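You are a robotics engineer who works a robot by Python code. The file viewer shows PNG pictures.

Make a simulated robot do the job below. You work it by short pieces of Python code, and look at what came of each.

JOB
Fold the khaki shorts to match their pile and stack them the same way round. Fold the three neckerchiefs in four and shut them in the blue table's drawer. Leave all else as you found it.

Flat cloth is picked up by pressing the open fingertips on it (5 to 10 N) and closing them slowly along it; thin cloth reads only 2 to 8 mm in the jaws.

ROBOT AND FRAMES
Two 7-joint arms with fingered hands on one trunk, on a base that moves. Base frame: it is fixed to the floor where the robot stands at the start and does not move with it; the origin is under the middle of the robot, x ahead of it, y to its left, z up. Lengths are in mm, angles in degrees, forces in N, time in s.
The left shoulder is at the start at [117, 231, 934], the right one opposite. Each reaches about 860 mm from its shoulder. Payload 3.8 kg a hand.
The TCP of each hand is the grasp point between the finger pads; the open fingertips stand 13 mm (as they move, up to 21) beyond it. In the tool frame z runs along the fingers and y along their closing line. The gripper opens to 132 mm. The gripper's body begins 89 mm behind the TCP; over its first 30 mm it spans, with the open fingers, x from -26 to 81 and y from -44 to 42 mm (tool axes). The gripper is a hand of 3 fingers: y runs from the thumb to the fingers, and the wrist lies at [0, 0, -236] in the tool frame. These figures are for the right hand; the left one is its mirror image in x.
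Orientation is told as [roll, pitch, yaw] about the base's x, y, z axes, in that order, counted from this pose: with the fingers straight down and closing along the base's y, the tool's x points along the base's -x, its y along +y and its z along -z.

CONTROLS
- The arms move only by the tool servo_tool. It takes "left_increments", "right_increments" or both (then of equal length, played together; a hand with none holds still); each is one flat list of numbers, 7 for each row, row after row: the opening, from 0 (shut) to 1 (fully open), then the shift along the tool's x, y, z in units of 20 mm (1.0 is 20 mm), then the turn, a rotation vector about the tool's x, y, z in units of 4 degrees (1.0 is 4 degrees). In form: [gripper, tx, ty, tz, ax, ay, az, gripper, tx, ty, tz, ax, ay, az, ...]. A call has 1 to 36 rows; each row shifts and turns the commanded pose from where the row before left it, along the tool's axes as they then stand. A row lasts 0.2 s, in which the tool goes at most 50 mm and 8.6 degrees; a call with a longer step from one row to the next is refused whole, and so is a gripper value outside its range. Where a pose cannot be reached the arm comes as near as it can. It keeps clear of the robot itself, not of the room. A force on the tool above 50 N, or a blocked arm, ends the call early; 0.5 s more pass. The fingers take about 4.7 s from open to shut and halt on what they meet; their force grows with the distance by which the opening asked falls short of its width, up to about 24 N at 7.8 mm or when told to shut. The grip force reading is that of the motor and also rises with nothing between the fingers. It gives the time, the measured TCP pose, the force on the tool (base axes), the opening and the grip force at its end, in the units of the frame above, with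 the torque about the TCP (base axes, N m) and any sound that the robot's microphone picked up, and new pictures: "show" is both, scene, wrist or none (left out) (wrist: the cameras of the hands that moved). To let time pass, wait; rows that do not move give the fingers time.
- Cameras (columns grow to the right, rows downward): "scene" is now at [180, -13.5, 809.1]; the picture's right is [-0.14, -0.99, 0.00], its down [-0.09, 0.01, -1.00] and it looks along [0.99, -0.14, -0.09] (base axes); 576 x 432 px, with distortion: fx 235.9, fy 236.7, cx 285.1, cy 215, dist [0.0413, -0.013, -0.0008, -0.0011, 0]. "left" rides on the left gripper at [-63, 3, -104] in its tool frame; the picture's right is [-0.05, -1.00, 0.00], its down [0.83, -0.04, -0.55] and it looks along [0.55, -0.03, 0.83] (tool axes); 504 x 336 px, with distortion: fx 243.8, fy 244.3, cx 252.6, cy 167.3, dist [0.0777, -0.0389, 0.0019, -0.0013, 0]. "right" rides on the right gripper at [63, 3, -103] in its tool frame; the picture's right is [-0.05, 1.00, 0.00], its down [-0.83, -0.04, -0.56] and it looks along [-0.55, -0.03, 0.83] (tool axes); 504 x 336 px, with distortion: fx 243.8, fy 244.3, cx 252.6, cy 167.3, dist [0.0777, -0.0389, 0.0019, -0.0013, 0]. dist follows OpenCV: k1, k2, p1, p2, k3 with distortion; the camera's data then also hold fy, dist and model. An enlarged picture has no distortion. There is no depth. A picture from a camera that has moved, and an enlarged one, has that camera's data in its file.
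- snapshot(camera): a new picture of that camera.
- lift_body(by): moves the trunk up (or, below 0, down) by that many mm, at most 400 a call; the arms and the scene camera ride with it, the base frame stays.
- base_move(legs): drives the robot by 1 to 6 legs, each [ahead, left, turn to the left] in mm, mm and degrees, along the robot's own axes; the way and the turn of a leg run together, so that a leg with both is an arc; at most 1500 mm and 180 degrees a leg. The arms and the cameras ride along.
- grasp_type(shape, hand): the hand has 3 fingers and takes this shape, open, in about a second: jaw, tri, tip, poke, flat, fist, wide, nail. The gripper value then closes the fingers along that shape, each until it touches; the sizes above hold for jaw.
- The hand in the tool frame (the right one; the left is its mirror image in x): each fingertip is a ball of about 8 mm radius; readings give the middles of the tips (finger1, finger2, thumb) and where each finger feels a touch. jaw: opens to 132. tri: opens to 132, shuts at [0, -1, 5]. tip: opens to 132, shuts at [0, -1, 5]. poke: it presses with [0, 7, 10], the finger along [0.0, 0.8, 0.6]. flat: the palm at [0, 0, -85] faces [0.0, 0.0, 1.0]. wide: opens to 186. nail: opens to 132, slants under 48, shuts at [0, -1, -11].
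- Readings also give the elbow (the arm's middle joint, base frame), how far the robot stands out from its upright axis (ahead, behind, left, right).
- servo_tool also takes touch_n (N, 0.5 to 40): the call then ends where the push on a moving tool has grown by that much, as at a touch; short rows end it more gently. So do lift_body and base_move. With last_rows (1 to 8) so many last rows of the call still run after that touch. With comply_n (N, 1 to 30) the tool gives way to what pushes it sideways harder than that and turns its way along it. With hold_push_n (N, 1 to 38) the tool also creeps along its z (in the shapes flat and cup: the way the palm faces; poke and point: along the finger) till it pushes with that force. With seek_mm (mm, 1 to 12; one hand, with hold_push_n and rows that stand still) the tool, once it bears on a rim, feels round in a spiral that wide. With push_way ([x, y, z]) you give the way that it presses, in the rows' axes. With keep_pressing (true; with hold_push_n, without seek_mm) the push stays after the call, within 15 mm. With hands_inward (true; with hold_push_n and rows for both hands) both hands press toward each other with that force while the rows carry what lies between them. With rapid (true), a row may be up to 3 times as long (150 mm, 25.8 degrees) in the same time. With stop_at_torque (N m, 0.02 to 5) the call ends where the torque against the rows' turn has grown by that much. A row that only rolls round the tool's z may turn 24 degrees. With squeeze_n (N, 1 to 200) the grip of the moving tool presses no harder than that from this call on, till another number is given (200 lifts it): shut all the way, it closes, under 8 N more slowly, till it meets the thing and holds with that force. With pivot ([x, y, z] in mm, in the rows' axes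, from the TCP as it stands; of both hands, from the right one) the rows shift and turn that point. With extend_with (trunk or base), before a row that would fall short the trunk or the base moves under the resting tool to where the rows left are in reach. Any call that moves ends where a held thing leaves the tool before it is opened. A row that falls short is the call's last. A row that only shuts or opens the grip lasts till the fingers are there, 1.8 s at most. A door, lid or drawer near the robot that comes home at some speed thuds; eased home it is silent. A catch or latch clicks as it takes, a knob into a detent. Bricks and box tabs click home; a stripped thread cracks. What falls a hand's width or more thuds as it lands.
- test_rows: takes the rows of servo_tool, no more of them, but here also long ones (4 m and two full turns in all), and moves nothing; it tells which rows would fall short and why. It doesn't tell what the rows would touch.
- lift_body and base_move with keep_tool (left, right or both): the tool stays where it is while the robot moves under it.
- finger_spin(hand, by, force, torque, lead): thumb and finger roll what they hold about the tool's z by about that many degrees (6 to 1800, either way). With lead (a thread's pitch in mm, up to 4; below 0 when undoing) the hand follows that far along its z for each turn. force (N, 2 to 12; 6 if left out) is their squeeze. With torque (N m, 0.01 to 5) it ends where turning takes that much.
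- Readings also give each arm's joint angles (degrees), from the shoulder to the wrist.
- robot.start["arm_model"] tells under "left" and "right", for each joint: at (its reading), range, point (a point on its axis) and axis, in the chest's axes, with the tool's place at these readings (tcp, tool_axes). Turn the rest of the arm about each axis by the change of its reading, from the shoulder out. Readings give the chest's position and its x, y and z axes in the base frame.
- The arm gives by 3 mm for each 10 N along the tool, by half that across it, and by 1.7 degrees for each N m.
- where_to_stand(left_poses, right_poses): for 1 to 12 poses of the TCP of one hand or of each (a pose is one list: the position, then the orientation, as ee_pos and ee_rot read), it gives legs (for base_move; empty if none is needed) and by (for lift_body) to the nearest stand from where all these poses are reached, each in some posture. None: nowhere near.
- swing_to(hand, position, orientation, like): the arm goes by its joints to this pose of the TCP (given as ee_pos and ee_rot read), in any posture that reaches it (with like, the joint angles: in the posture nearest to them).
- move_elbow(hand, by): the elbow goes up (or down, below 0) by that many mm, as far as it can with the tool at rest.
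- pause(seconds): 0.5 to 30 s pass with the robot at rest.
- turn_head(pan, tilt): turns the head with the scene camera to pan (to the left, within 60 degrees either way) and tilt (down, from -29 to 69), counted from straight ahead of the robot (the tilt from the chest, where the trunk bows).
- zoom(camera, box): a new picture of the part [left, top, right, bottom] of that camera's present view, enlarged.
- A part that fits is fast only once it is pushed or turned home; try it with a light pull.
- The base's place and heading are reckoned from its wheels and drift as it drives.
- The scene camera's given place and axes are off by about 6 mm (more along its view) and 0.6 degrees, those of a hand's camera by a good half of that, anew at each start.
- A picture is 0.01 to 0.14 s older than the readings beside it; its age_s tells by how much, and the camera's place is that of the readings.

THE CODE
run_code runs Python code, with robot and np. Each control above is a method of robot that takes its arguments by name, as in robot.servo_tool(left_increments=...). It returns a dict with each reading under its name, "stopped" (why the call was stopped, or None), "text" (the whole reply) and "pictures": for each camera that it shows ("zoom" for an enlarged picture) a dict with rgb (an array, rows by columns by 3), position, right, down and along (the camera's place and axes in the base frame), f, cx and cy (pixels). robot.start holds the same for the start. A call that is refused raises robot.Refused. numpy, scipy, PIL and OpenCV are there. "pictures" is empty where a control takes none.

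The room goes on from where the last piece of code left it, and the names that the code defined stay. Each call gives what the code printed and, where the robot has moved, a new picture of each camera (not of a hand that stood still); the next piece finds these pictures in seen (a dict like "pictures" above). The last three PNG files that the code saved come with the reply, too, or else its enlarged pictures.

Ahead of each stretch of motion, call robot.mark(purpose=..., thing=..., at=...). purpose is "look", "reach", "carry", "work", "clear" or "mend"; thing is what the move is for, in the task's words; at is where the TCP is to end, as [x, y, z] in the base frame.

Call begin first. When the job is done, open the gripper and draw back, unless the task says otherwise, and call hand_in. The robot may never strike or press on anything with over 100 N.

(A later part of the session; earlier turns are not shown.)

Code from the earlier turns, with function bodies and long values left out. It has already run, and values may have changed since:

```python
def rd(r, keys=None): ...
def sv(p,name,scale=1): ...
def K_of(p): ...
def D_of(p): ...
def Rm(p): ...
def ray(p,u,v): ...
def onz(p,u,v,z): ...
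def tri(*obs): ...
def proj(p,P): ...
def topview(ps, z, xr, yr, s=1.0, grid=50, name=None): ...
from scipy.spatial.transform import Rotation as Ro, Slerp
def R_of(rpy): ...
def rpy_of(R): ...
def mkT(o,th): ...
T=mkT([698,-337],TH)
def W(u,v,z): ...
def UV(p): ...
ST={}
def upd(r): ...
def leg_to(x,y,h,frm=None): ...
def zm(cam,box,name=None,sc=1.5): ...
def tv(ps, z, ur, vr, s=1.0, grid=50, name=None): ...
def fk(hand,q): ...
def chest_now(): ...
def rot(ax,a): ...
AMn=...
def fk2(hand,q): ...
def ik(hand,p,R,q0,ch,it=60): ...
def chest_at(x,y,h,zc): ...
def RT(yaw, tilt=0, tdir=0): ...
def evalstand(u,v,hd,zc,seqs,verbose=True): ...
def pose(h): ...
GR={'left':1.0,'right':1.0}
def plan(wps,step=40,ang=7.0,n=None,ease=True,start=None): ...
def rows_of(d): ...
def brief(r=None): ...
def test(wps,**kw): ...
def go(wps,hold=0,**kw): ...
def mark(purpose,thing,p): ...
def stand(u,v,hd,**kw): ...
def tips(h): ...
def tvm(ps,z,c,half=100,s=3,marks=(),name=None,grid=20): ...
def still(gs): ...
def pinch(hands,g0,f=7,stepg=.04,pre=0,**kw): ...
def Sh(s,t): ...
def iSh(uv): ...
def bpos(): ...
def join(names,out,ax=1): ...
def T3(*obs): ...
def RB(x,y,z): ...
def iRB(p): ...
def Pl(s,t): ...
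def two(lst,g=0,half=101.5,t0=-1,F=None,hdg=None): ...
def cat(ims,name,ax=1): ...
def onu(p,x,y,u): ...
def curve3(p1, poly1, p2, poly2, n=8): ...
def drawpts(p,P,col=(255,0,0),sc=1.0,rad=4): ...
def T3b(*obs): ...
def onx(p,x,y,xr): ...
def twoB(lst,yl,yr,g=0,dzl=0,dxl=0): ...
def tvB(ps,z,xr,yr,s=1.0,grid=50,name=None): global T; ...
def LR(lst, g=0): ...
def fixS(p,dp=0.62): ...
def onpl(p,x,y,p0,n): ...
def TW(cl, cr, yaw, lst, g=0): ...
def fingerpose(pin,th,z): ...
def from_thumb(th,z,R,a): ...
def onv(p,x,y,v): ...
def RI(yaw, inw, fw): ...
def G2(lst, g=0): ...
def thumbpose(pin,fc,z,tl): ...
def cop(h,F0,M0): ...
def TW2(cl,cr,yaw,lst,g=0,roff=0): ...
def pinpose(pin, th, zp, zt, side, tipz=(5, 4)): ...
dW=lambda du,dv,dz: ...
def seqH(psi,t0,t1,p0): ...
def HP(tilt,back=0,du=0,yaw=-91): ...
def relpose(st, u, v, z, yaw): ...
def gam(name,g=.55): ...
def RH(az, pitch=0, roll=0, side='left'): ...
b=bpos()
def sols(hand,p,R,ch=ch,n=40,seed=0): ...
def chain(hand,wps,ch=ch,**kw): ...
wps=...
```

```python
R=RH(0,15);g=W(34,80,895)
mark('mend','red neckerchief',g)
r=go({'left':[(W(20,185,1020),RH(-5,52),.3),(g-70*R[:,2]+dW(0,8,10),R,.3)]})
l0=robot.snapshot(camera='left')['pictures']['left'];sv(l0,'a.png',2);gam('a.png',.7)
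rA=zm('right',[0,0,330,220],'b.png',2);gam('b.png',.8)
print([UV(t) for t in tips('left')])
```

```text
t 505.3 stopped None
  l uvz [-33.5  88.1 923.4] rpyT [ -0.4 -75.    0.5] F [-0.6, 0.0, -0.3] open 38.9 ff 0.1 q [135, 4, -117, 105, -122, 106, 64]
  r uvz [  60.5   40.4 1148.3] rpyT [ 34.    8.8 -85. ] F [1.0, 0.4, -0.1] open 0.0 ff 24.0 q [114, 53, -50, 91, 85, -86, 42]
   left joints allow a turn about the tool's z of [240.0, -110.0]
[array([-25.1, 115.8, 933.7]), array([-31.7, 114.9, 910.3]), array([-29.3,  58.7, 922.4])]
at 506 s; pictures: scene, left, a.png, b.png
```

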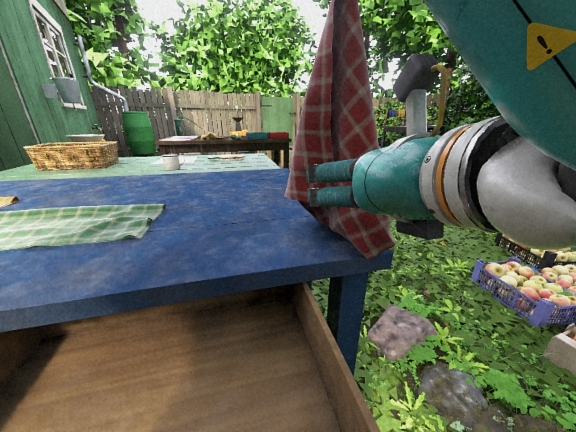

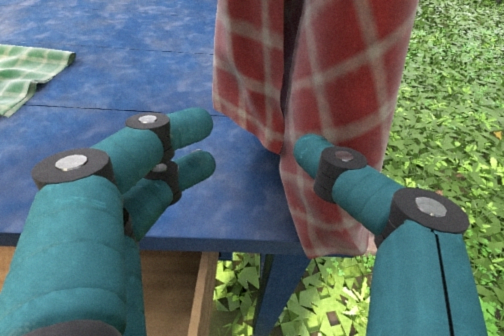

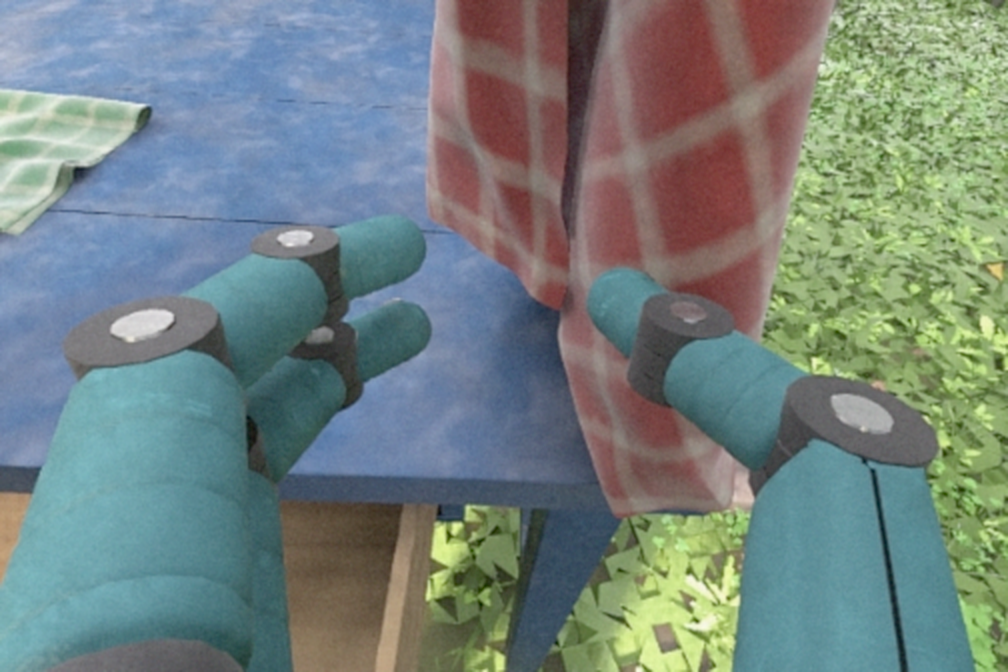

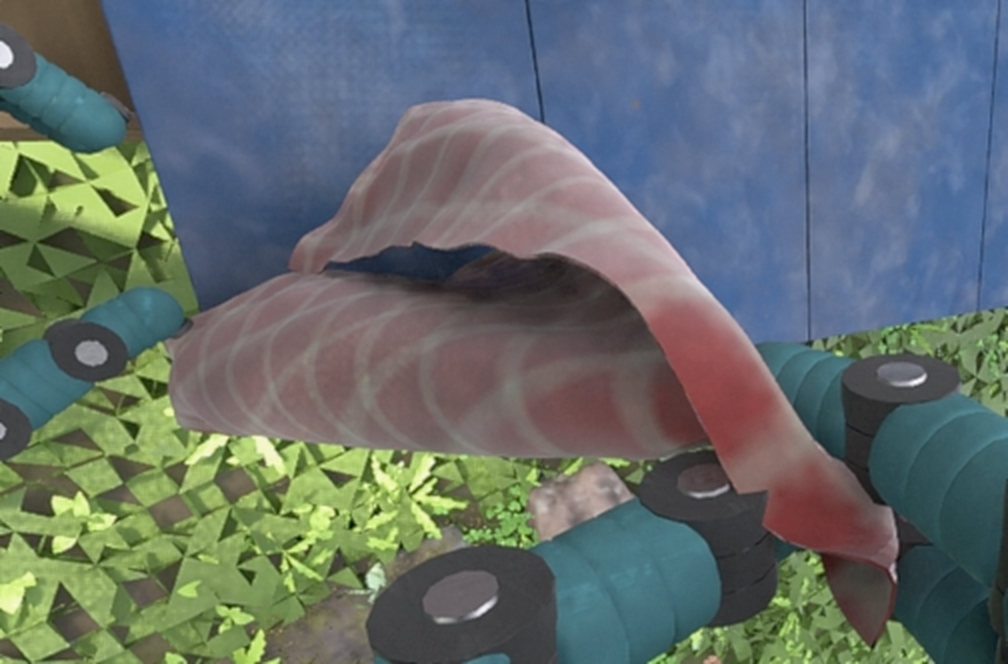

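```python
lA=zm('left',[190,0,400,190],'a.png',2);gam('a.png',.65)
print(lA['rgb'].shape)
print('D',T3((l0,560/2,308/2),(rA,290/2,268/2)))
th=tips('left')[2];print('thumb',UV(th),proj(rA,[th])*2,proj(l0,[th])*2)
for x,y in [(568,240),(564,180),(568,100),(568,20)]:
    o,d=ray(l0,x/2,y/2)
    P=[o+d*t for t in np.linspace(130,210,9)]
    print([(UV(p).round(0).astype(int).tolist(),(proj(rA,[p])[0]*2).round(0).astype(int).tolist()) for p in P])
```

```text
(332, 504, 3)
D (array([ 11.2,  64.1, 882.5]), [1.5, 1.5])
thumb [-29.3  58.7 922.4] [[161.2579258 302.2945815]] [[618.02161962 313.82439604]]
[([-14, 72, 933], [200, 256]), ([-6, 71, 927], [231, 257]), ([2, 69, 921], [259, 258]), ([10, 68, 915], [285, 259]), ([17, 66, 909], [310, 260]), ([25, 65, 903], [333, 261]), ([33, 63, 897], [355, 262]), ([41, 62, 891], [375, 262]), ([49, 60, 885], [395, 263])]
[([-6, 74, 945], [228, 248]), ([3, 73, 940], [261, 248]), ([11, 72, 935], [291, 249]), ([20, 70, 930], [319, 250]), ([28, 69, 925], [345, 250]), ([37, 68, 920], [370, 251]), ([45, 67, 915], [394, 251]), ([54, 65, 910], [416, 252]), ([62, 64, 904], [436, 252])]
[([2, 75, 961], [258, 244]), ([12, 74, 957], [293, 244]), ([21, 73, 953], [326, 245]), ([30, 72, 949], [357, 245]), ([39, 70, 945], [385, 246]), ([48, 69, 942], [412, 246]), ([57, 68, 938], [438, 247]), ([66, 67, 934], [462, 247]), ([76, 65, 930], [485, 248])]
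[([8, 77, 975], [279, 237]), ([18, 76, 973], [316, 237]), ([27, 75, 970], [351, 237]), ([37, 74, 967], [384, 238]), ([46, 73, 964], [415, 238]), ([56, 72, 962], [445, 238]), ([65, 71, 959], [472, 239]), ([75, 70, 956], [499, 239]), ([84, 68, 953], [523, 239])]
at 506 s; pictures: a.png
```

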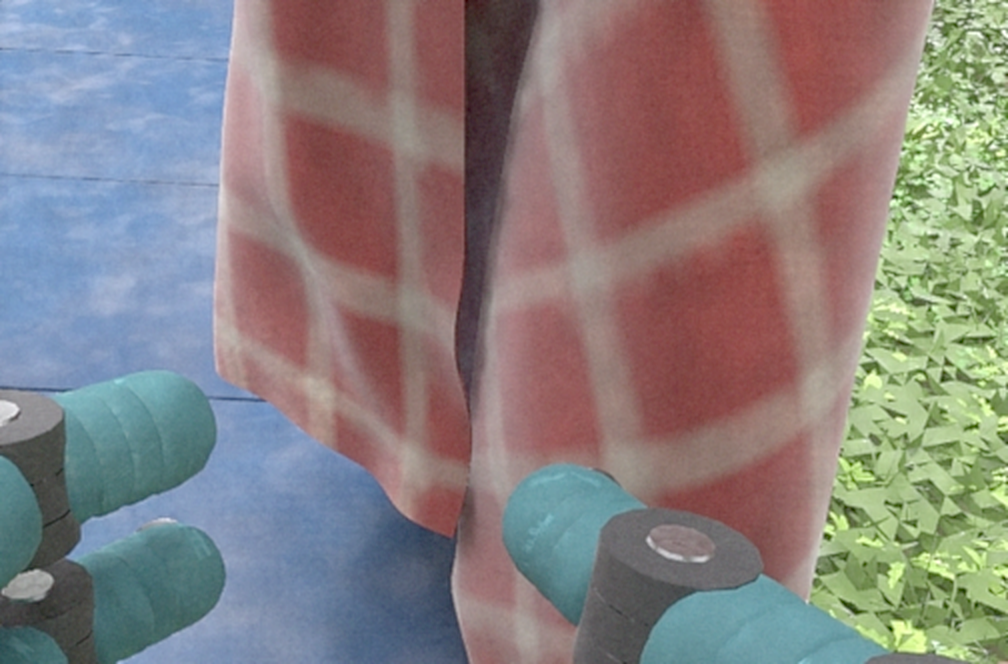

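```python
tl=np.array(ST['left_fingertips'][2]);print(tl)
def byth(u,v,z,R,g=.3): return (W(u,v,z)-R@tl,R,g)
R1=RH(-25,15)
wps=[byth(0,60,927,RH(-20,15)),byth(38,57,926,R1)]
test({'left':wps})
r=go({'left':wps},step=14,ang=6)
l0=robot.snapshot(camera='left')['pictures']['left'];sv(l0,'a.png',2);gam('a.png',.7)
rA=zm('right',[0,0,330,220],'b.png',2);gam('b.png',.8)
print([UV(t) for t in tips('left')])
```

```text
[ -0.1 -29.4   4.3]
5 rows: every row is in reach
left fingertips at the last pose, as now bent (base frame): [[789.0, -250.0, 937.0], [784.0, -247.0, 914.0], [750.0, -291.0, 925.0]]
t 507.7 stopped None
  l uvz [ 47.1  86.  926.9] rpyT [  0.8 -75.  -25.8] F [-1.1, -0.2, -0.4] open 38.9 ff 0.0 q [139, 18, -134, 117, -153, 84, 66]
  r uvz [  60.2   40.1 1148.4] rpyT [ 34.    8.8 -85. ] F [0.9, 0.9, -0.5] open 0.0 ff 23.5 q [114, 53, -50, 91, 85, -86, 42]
   left joints allow a turn about the tool's z of [250.0, -120.0]
[array([ 66.5, 107.5, 937.4]), array([ 60.2, 109.6, 914. ]), array([ 38.4,  57.6, 925.8])]
at 509 s; pictures: scene, left, a.png, b.png
```

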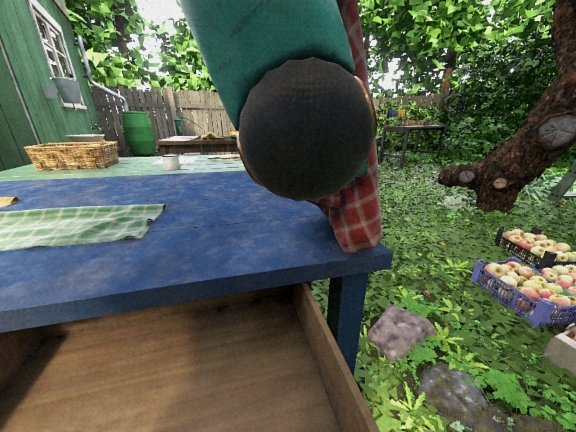

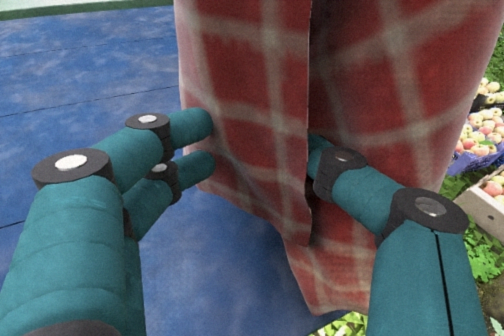

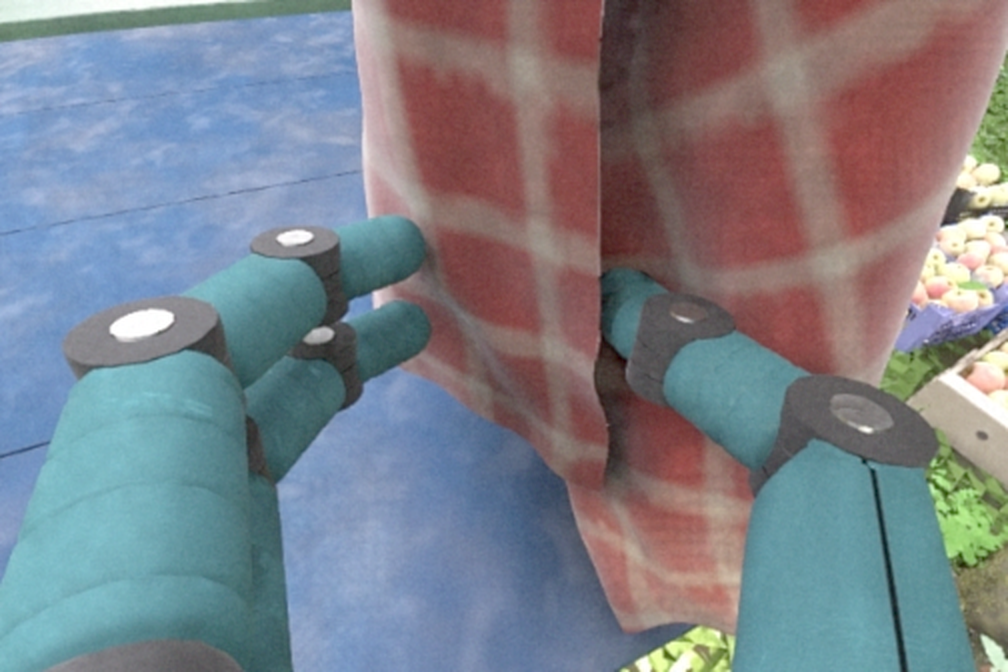

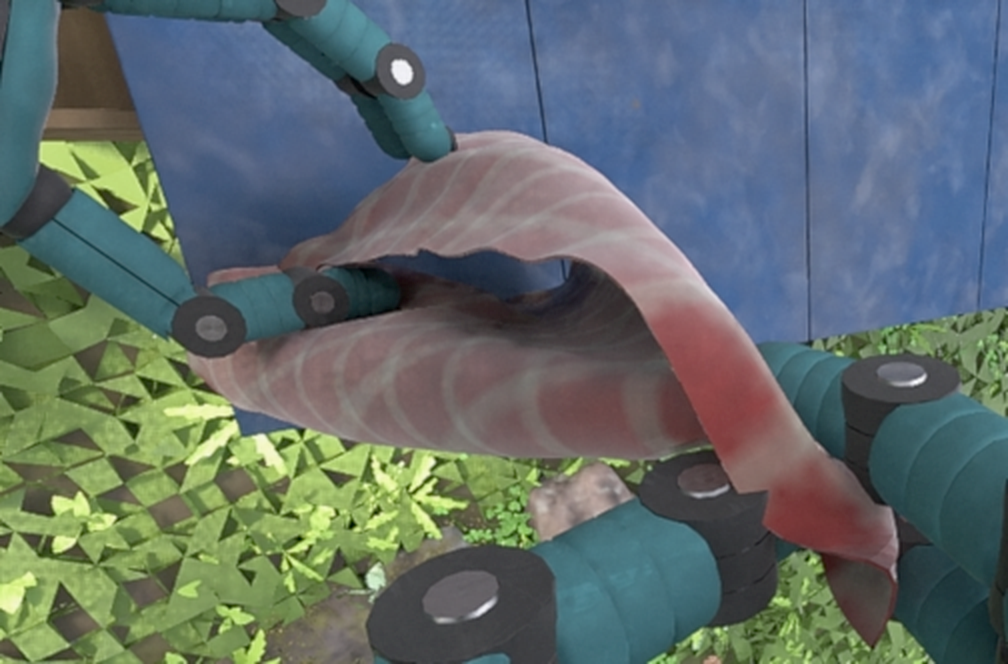

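```python
D,e=T3((l0,600/2,488/2),(rA,281/2,266/2));print(D,e)
wps=[byth(D[0]+25,D[1]+3,D[2]+25,RH(0,14))]
test({'left':wps})
r=go({'left':wps},step=10,ang=6)
l0=robot.snapshot(camera='left')['pictures']['left'];sv(l0,'a.png',2);gam('a.png',.7)
rA=zm('right',[0,0,330,220],'b.png',2);gam('b.png',.8)
print([UV(t) for t in tips('left')])
```

```text
[ 11.2  66.1 882.2] [3.8, 3.8]
5 rows: every row is in reach
left fingertips at the last pose, as now bent (base frame): [[768.0, -226.0, 918.0], [763.0, -225.0, 895.0], [750.0, -280.0, 907.0]]
t 510.2 stopped None
  l uvz [ 31.2  98.2 908.2] rpyT [  0.3 -75.8  -0.3] F [-0.6, 0.3, -0.4] open 38.9 ff 0.2 q [133, 8, -125, 102, -127, 98, 63]
  r uvz [  60.3   40.1 1148.4] rpyT [ 34.    8.8 -85. ] F [0.8, 0.7, 0.0] open 0.0 ff 23.7 q [114, 53, -50, 91, 85, -86, 42]
   left joints allow a turn about the tool's z of [250.0, -130.0]
[array([ 39.6, 125.9, 918.7]), array([ 33.3, 125.2, 895.2]), array([ 35.4,  68.8, 907.2])]
at 510 s; pictures: scene, left, a.png, b.png
```

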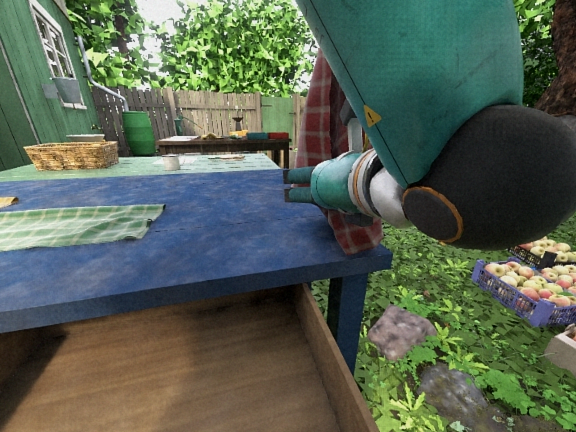

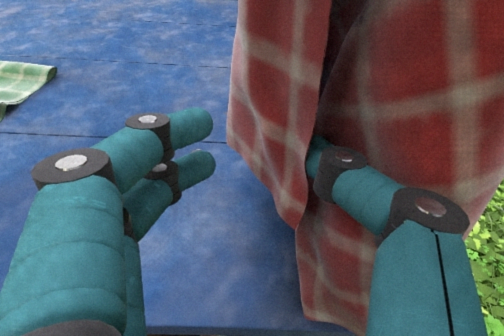

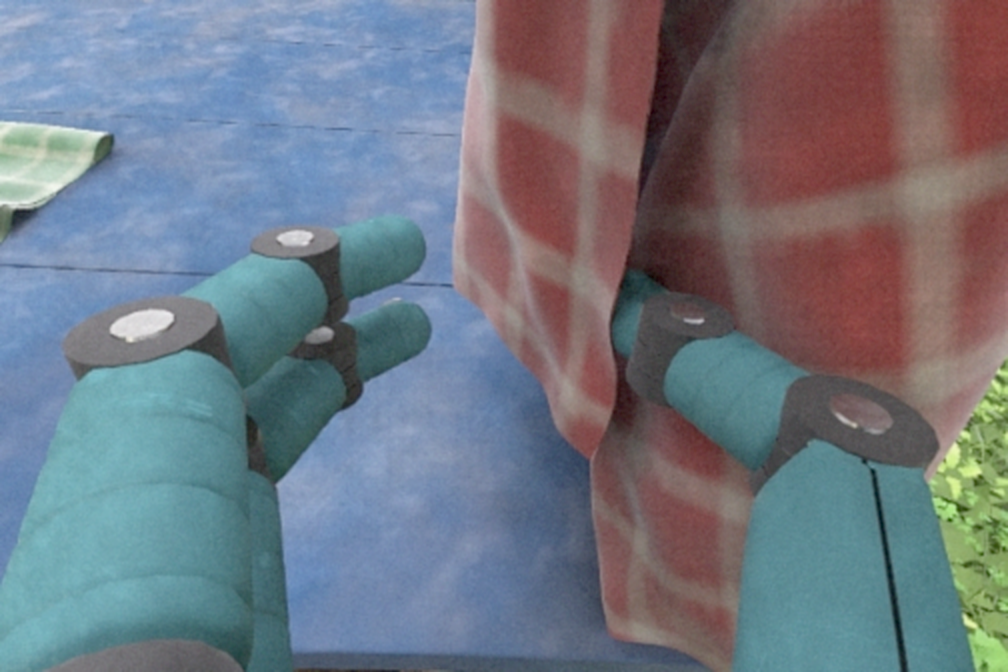

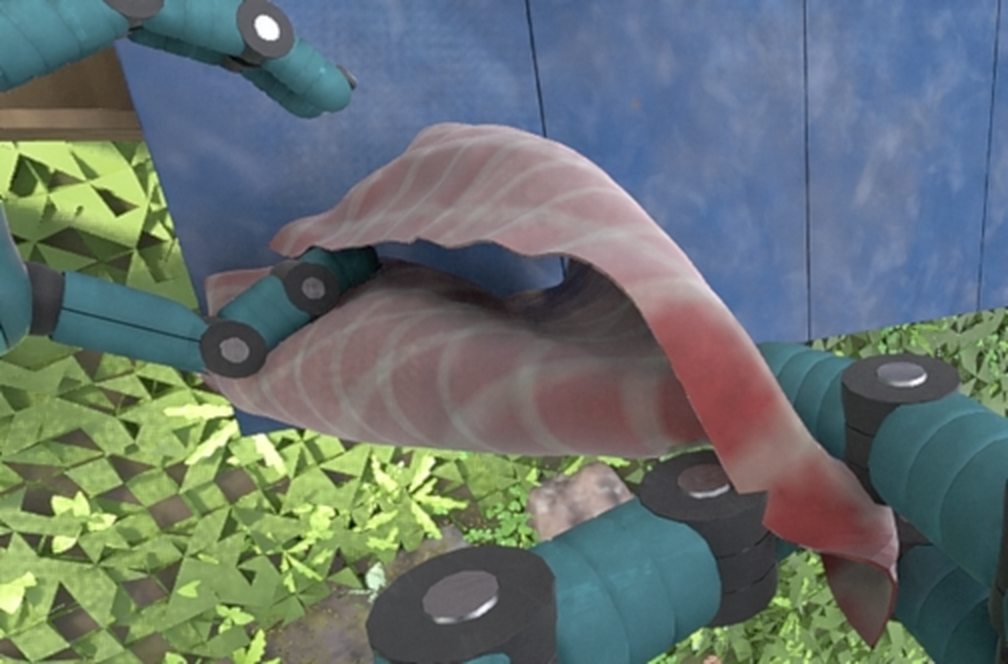

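```python
D,e=T3((l0,592/2,458/2),(rA,271/2,248/2));print(D,e)
p,R=pose('left');print('D in tool',(R.T@(W(*D)-p)).round(1))
print('edge at thumb height', T3((l0,612/2,330/2),(rA,300/2,250/2)))
print(UV(onz(l0,555/2,412/2,D[2])),UV(onz(l0,456/2,287/2,D[2])),UV(onz(l0,456/2,287/2,868)))
```

```text
[  7.4  72.4 883.5] [1.9, 1.9]
D in tool [ 29.8 -25.9 -17.1]
edge at thumb height (array([ 15.4,  73.4, 922.3]), [2.9, 2.9])
[ 21.2  82.9 883.5] [ 69.2 113.5 883.5] [ 86.  115.3 868. ]
at 510 s; pictures: none, as the robot has not moved
```

```python
rows=[]
for k in range(5): rows+=[0,0,-.13,.05,0,0,0]
rows+=still([0,0,0])
r=upd(robot.servo_tool(left_increments=rows));GR['left']=0;brief(r)
l0=robot.snapshot(camera='left')['pictures']['left'];sv(l0,'a.png',2);gam('a.png',.7)
rA=zm('right',[0,0,330,220],'b.png',2);gam('b.png',.8)
print(ST['left_fingertips'])
```

```text
t 512.4 stopped None
  l uvz [ 36.1  85.  906.7] rpyT [  0.1 -75.8  -0.3] F [-0.5, -0.1, -0.2] open 0.0 ff 20.8 q [133, 6, -124, 98, -127, 97, 61]
  r uvz [  60.3   40.1 1148.3] rpyT [ 34.    8.8 -85. ] F [0.7, 0.5, 0.0] open 0.0 ff 24.4 q [114, 53, -50, 91, 85, -86, 42]
   left_mean force [-0.64, -0.13, -0.34]
   right_mean force [0.53, 0.67, -0.05]
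   left joints allow a turn about the tool's z of [240.0, -130.0]
[[-12.4, 5.0, 7.1], [11.5, 4.8, 7.6], [0.2, -7.7, 6.4]]
at 514 s; pictures: scene, left, a.png, b.png
```

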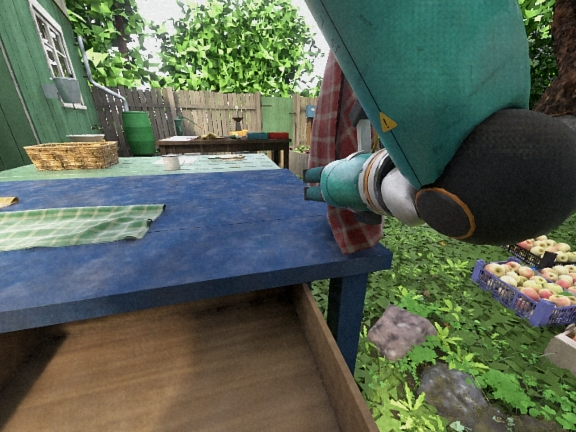

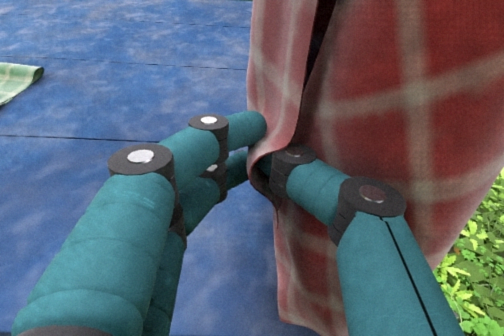

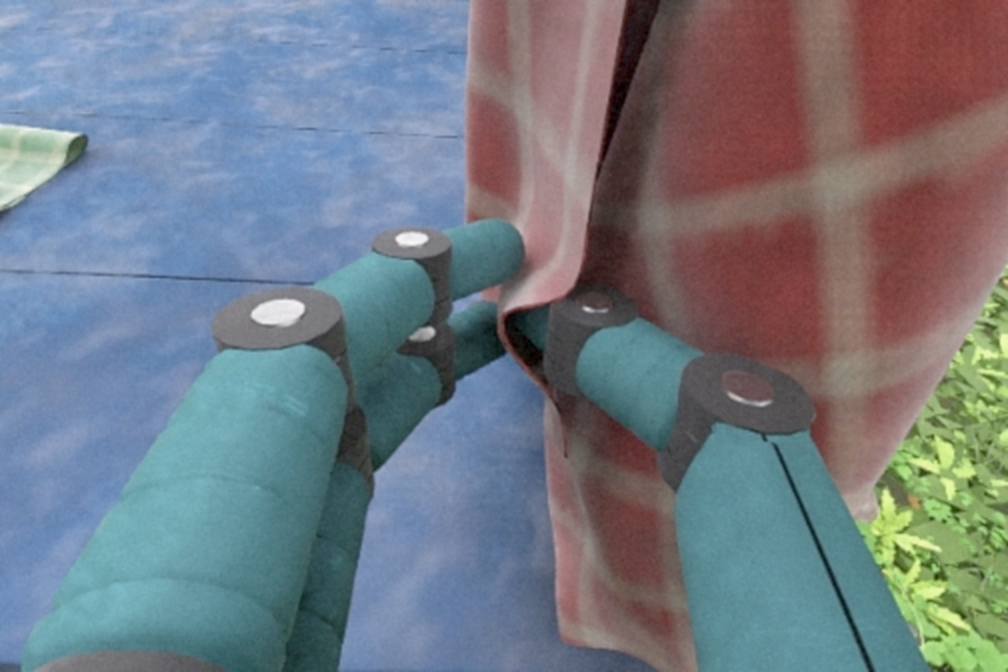

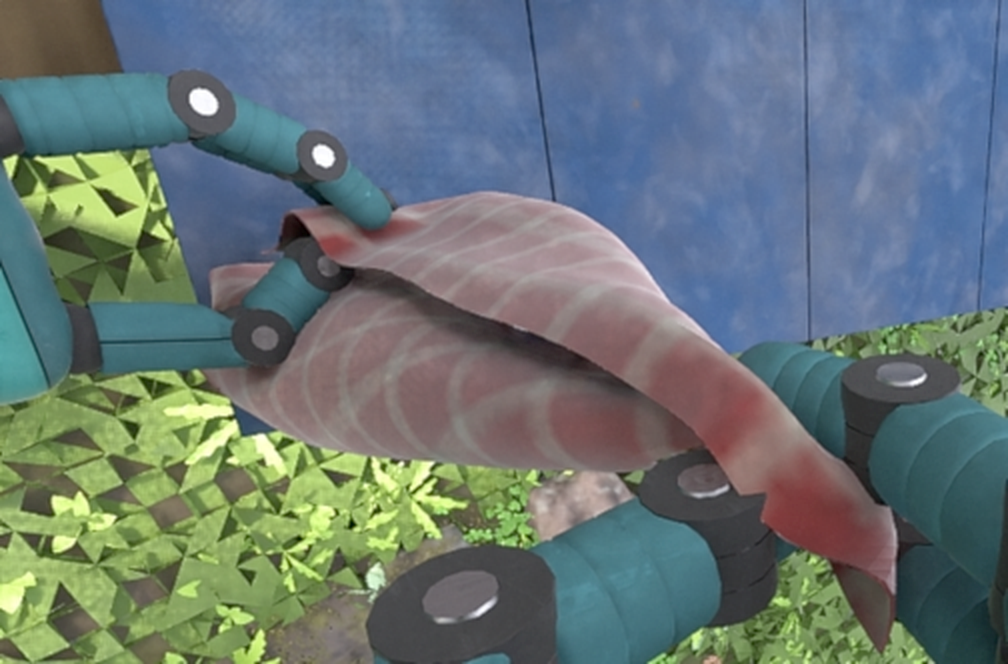

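```python
pL,RL=pose('left');Rf=RT(-90,30,-14)
sl=Slerp([0,1],Ro.from_matrix([RL,Rf]))
wl=[(W(40,125,932),sl(.17).as_matrix(),0),(W(47,190,975),sl(.4).as_matrix(),0),(W(54,255,1045),sl(.68).as_matrix(),0),(W(60,300,1155),Rf,0)]
pr,Rr=pose('right');Rrf=RT(-90,30,14);sr=Slerp([0,1],Ro.from_matrix([Rr,Rrf]))
wr=[(pr+(W(60,36,1155)-pr)*k,sr(k).as_matrix(),0) for k in(.17,.4,.68,1)]
print([np.linalg.norm(a[0]-b_[0]).round() for a,b_ in zip(wl,wr)])
test({'left':wl,'right':wr},step=25)
```

```text
[np.float64(235.0), np.float64(233.0), np.float64(243.0), np.float64(264.0)]
16 rows: every row is in reach
left fingertips at the last pose, as now bent (base frame): [[832.0, -75.0, 1153.0], [842.0, -53.0, 1149.0], [829.0, -62.0, 1147.0]]
right fingertips at the last pose, as now bent (base frame): [[773.0, -306.0, 1151.0], [773.0, -331.0, 1150.0], [769.0, -319.0, 1157.0]]
at 514 s; pictures: scene
```

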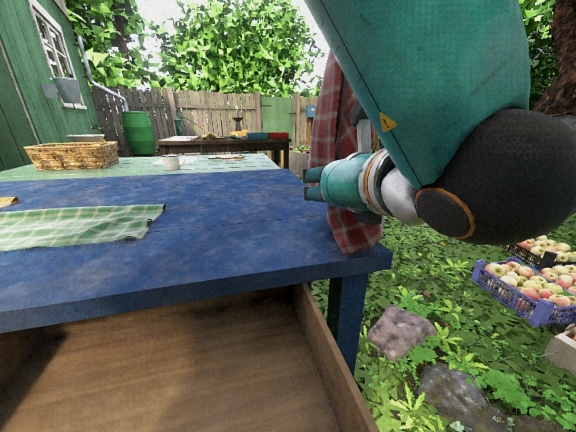

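```python
mark('mend','red neckerchief',wl[-1][0])
r=go({'left':wl,'right':wr},step=25)
s0=robot.snapshot(camera='scene')['pictures']['scene'];sv(s0,'a.png',2);gam('a.png',.7)
l0=robot.snapshot(camera='left')['pictures']['left'];sv(l0,'b.png',2);gam('b.png',.7)
r0=robot.snapshot(camera='right')['pictures']['right'];sv(r0,'c.png',2);gam('c.png',.7)
```

```text
t 517.4 stopped None
  l uvz [  58.8  299.4 1154.8] rpyT [ 29.6  -7.  -91.5] F [-1.0, -0.4, -0.3] open 0.0 ff 23.8 q [156, 79, -103, 114, -80, 81, -95]
  r uvz [  59.8   35.8 1154.5] rpyT [ 29.2   7.3 -88.4] F [1.1, 0.6, -0.3] open 0.0 ff 24.0 q [118, 50, -52, 85, 87, -91, 43]
   left joints allow a turn about the tool's z of [70.0, -270.0]
   right joints allow a turn about the tool's z of [130.0, -210.0]
at 519 s; pictures: scene, right, left, a.png, b.png, c.png
```

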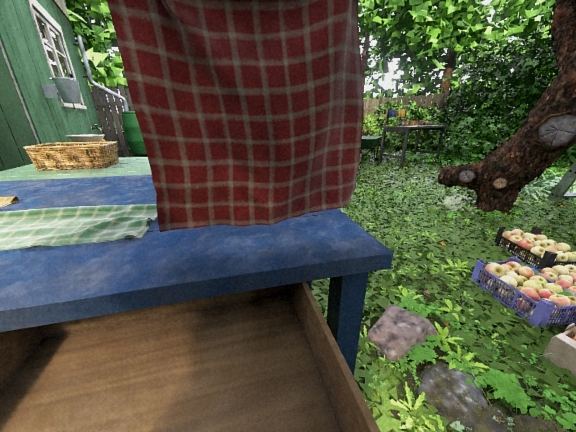

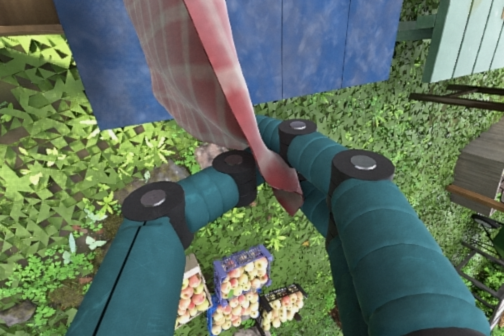

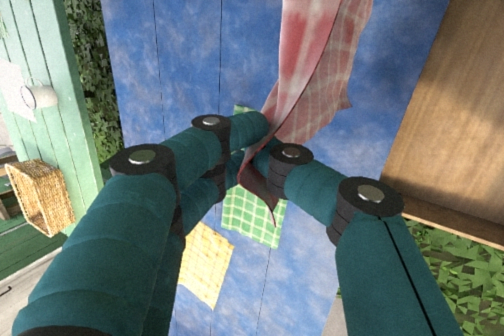

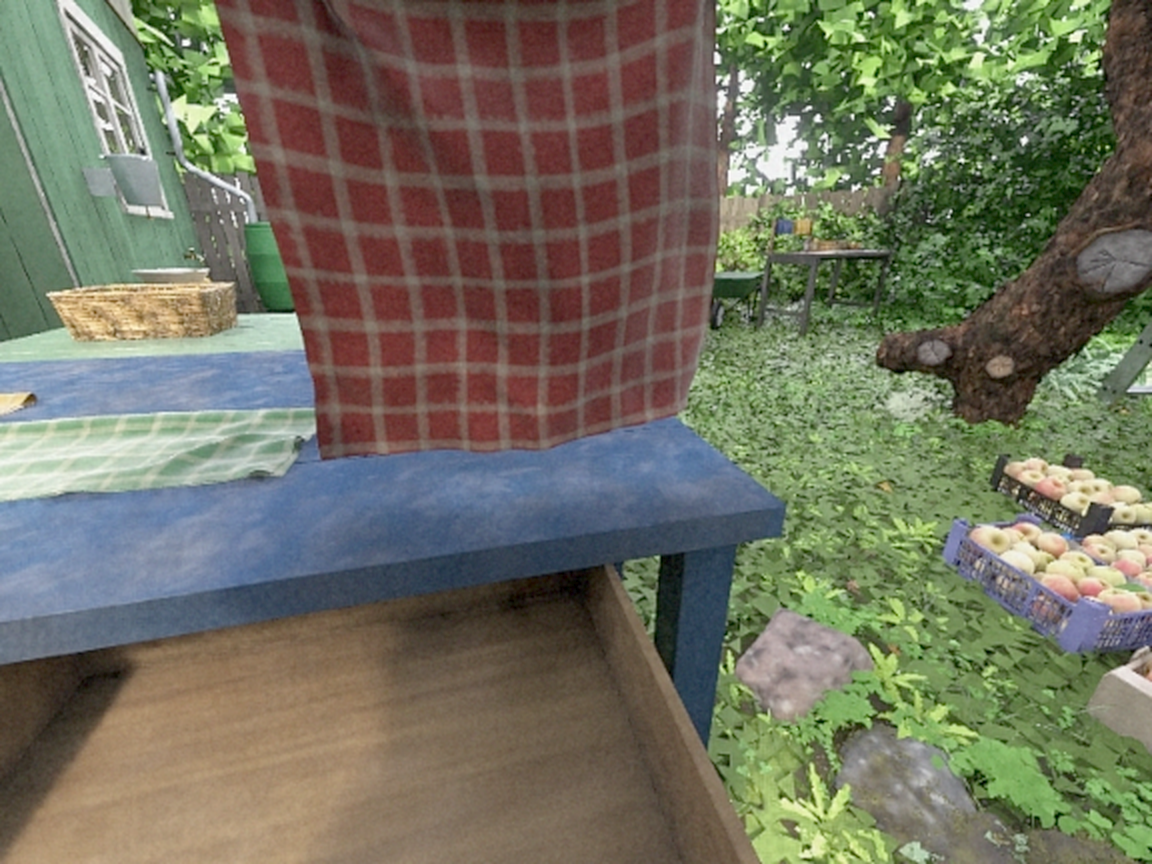

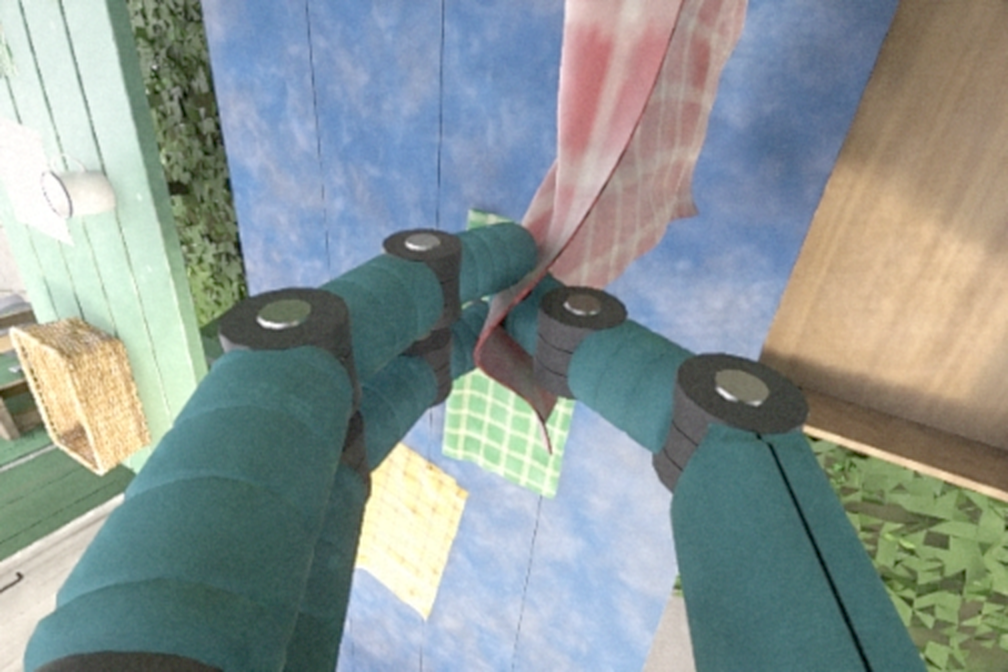

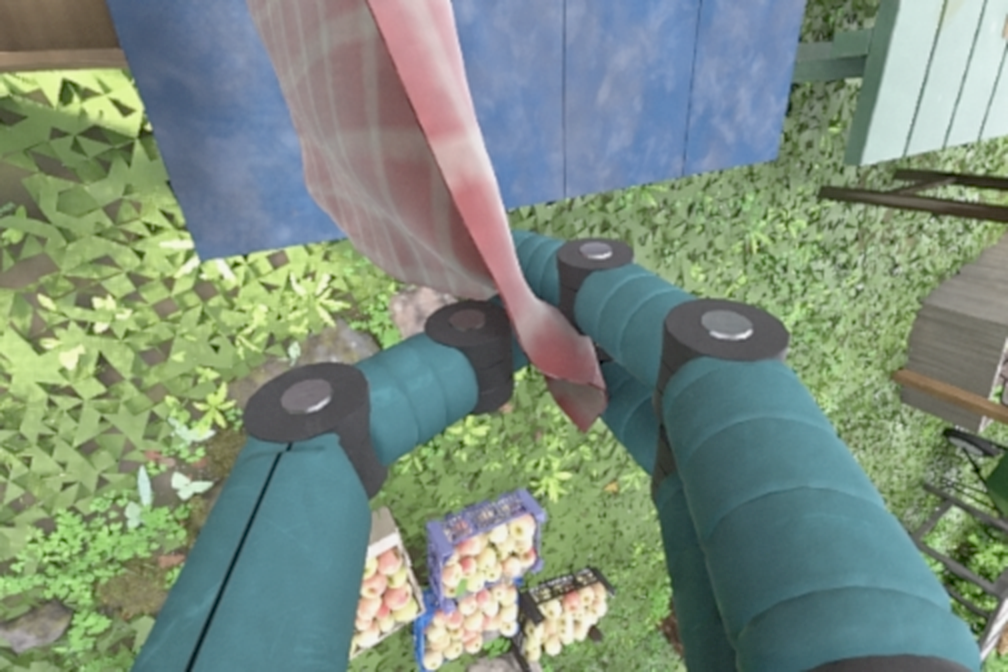

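```python
sA=zm('scene',[130,60,400,260],'a.png',2);gam('a.png',.6)
rA=zm('right',[110,0,350,230],'b.png',2);gam('b.png',.8)
lA=zm('left',[180,0,400,240],'c.png',2);gam('c.png',.8)
print(ST['left_fingertips'],ST['right_fingertips'])
```

```text
[[-12.4, 0.9, 5.3], [11.5, 4.8, 7.6], [-0.2, -3.8, 4.7]] [[12.0, 1.9, 6.3], [-12.3, 8.0, 7.8], [-0.1, 5.7, -0.7]]
at 519 s; pictures: a.png, b.png, c.png
```

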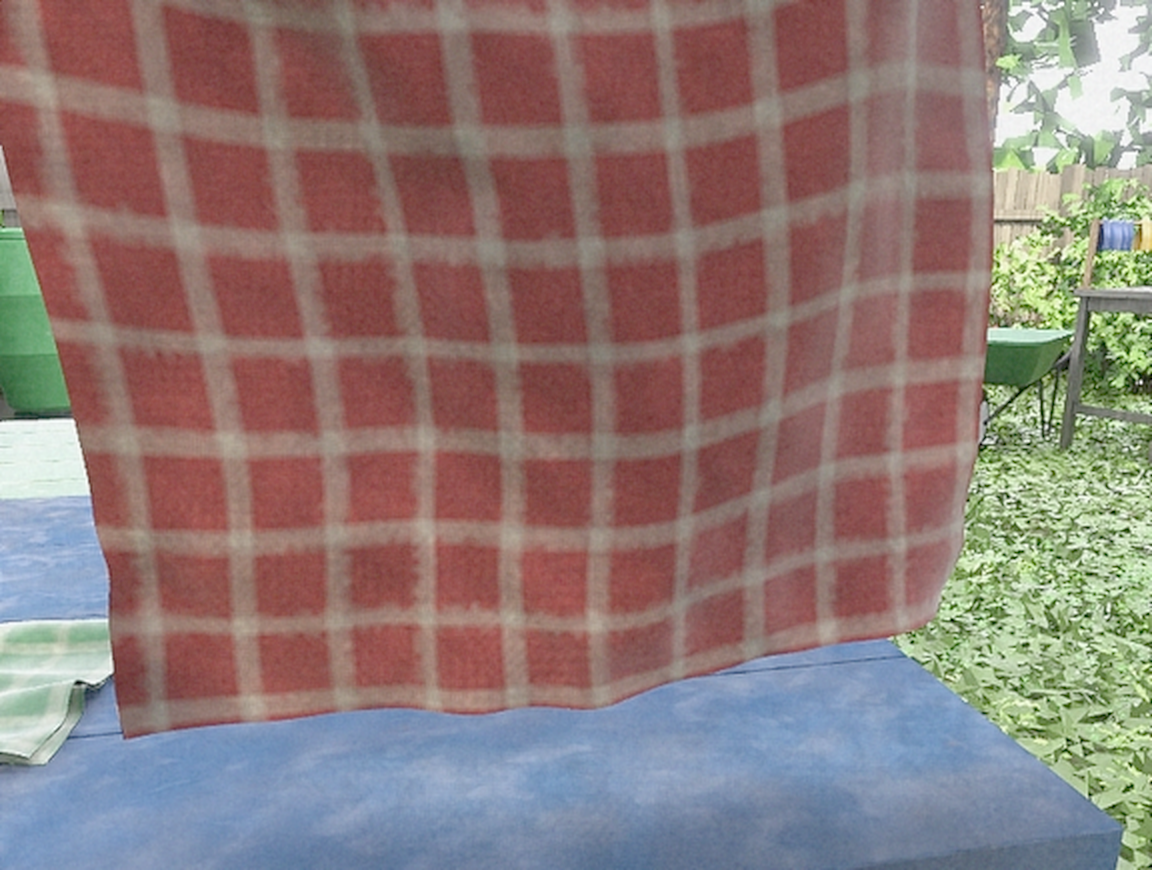

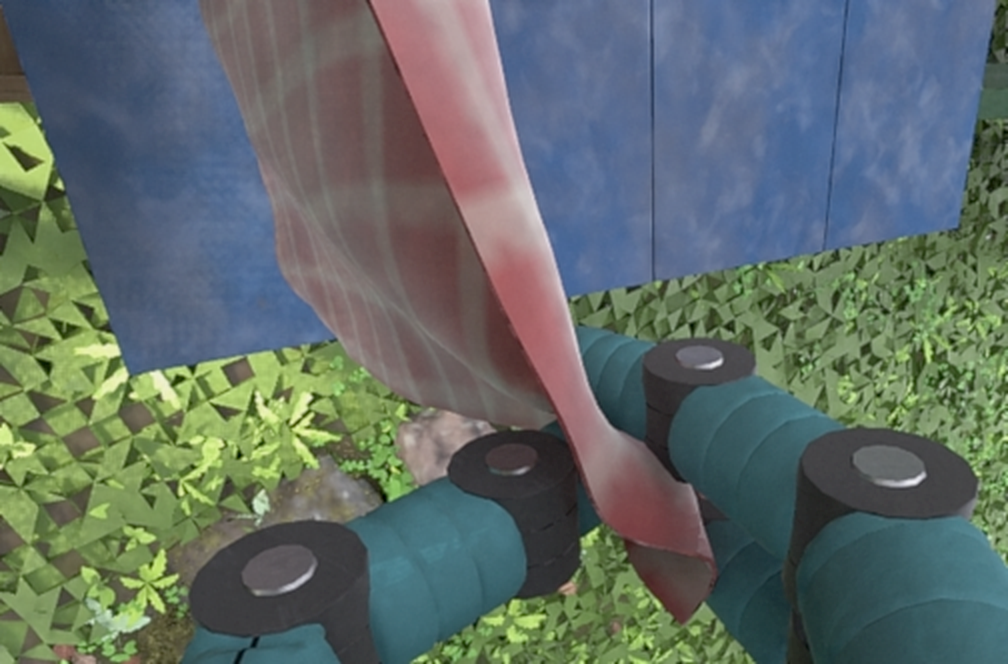

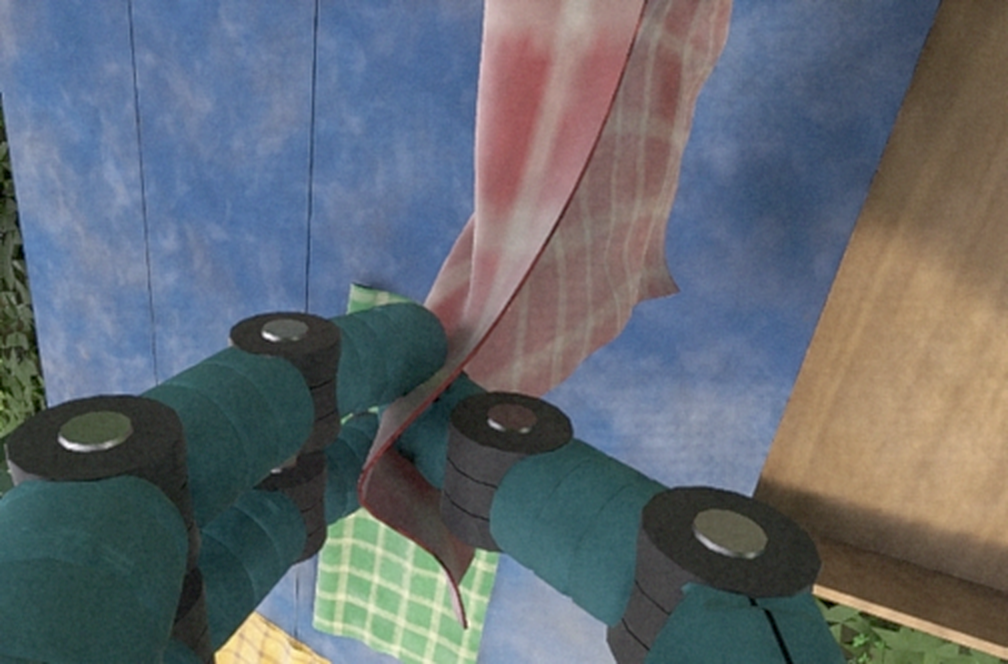

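```python
S=fixS(sA,.4)
print('C',T3((S,123/2,738/2),(lA,679/2,292/2)))
for z in (825,835,845):
    print(z,'scene',[UV(onz(S,x/2,y/2,z))[:2].round(0).tolist() for x,y in [(123,738),(250,722),(345,713),(430,711),(517,708),(600,709),(680,678),(755,660),(828,643),(898,635),(930,625)]])
    print(z,'right',[UV(onz(rA,x/2,y/2,z))[:2].round(0).tolist() for x,y in [(205,0),(240,110),(275,220),(285,280),(340,345),(400,400),(550,425)]])
    print(z,'left',[UV(onz(lA,x/2,y/2,z))[:2].round(0).tolist() for x,y in [(679,292),(665,240),(680,150),(700,80),(728,0)]])
```

```text
C (array([ 55.4, 320.2, 839.9]), [4.3, 4.3])
825 scene [[90.0, 325.0], [92.0, 281.0], [91.0, 246.0], [85.0, 214.0], [78.0, 180.0], [69.0, 149.0], [92.0, 110.0], [103.0, 72.0], [115.0, 31.0], [116.0, -5.0], [125.0, -27.0]]
825 right [[58.0, 151.0], [60.0, 105.0], [64.0, 53.0], [61.0, 22.0], [82.0, -19.0], [110.0, -60.0], [211.0, -105.0]]
825 left [[56.0, 327.0], [71.0, 300.0], [75.0, 254.0], [74.0, 221.0], [70.0, 186.0]]
835 scene [[66.0, 319.0], [69.0, 277.0], [68.0, 245.0], [62.0, 214.0], [56.0, 183.0], [47.0, 154.0], [68.0, 116.0], [79.0, 81.0], [90.0, 43.0], [91.0, 9.0], [100.0, -12.0]]
835 right [[57.0, 150.0], [59.0, 105.0], [62.0, 54.0], [60.0, 24.0], [80.0, -16.0], [108.0, -57.0], [206.0, -100.0]]
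835 left [[55.0, 325.0], [70.0, 299.0], [73.0, 254.0], [72.0, 222.0], [68.0, 188.0]]
845 scene [[43.0, 312.0], [45.0, 274.0], [44.0, 243.0], [38.0, 215.0], [33.0, 186.0], [25.0, 158.0], [45.0, 124.0], [55.0, 90.0], [65.0, 55.0], [66.0, 23.0], [74.0, 4.0]]
845 right [[56.0, 148.0], [58.0, 104.0], [61.0, 54.0], [58.0, 25.0], [78.0, -14.0], [105.0, -53.0], [202.0, -96.0]]
845 left [[54.0, 324.0], [68.0, 298.0], [72.0, 254.0], [71.0, 222.0], [67.0, 189.0]]
at 519 s; pictures: none, as the robot has not moved
```

```python
vR,vL=42,319
path1=[(15,1142),(0,1130),(35,1112),(95,1084),(158,1036),(200,980)]
def two(path,tl_=30,vr=vR,vl=vL,g=0,td=12):
    tls=tl_ if hasattr(tl_,'__len__') else [tl_]*len(path)
    return {'left':[(W(u,vl,z),RT(-90,t,-td),g) for (u,z),t in zip(path,tls)],'right':[(W(u,vr,z),RT(-90,t,td),g) for (u,z),t in zip(path,tls)]}
path2=[(190,950),(140,925),(90,890),(60,850),(52,824),(5,830)]
test(two(path1+path2,[25,22,22,25,28,30,30,30,32,33,33,33]),step=30)
```

```text
21 rows: every row is in reach
left fingertips at the last pose, as now bent (base frame): [[784.0, -42.0, 827.0], [795.0, -20.0, 825.0], [782.0, -29.0, 824.0]]
right fingertips at the last pose, as now bent (base frame): [[721.0, -288.0, 827.0], [722.0, -313.0, 826.0], [717.0, -300.0, 833.0]]
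at 519 s; pictures: scene
```

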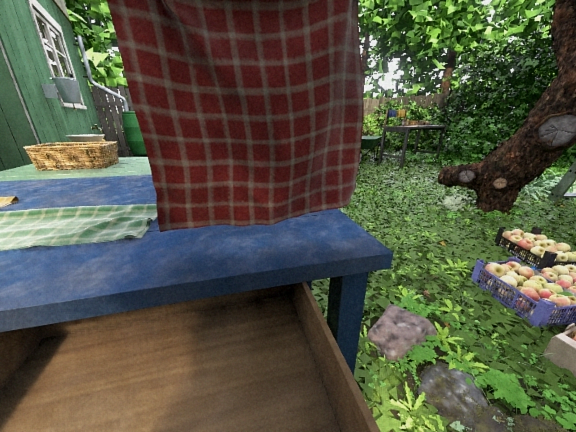

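```python
mark('work','red neckerchief',W(52,vR,824))
r=go(two([(0,1136)],[24]),n=6)
s0=robot.snapshot(camera='scene')['pictures']['scene'];sv(s0,'a.png',2);gam('a.png',.7)
r0=robot.snapshot(camera='right')['pictures']['right'];sv(r0,'c.png',2);gam('c.png',.7)
```

```text
t 520.8 stopped None
  l uvz [   0.   319.3 1136.4] rpyT [ 23.6  -4.9 -91. ] F [-0.4, -0.6, -0.3] open 0.0 ff 24.0 q [151, 82, -92, 123, -74, 89, -90]
  r uvz [-4.000e-01  4.240e+01  1.136e+03] rpyT [ 23.5   4.5 -89. ] F [0.9, 1.1, -0.1] open 0.0 ff 23.5 q [117, 54, -52, 96, 91, -97, 50]
   left joints allow a turn about the tool's z of [80.0, -260.0]
   right joints allow a turn about the tool's z of [120.0, -220.0]
at 523 s; pictures: scene, right, left, a.png, c.png
```

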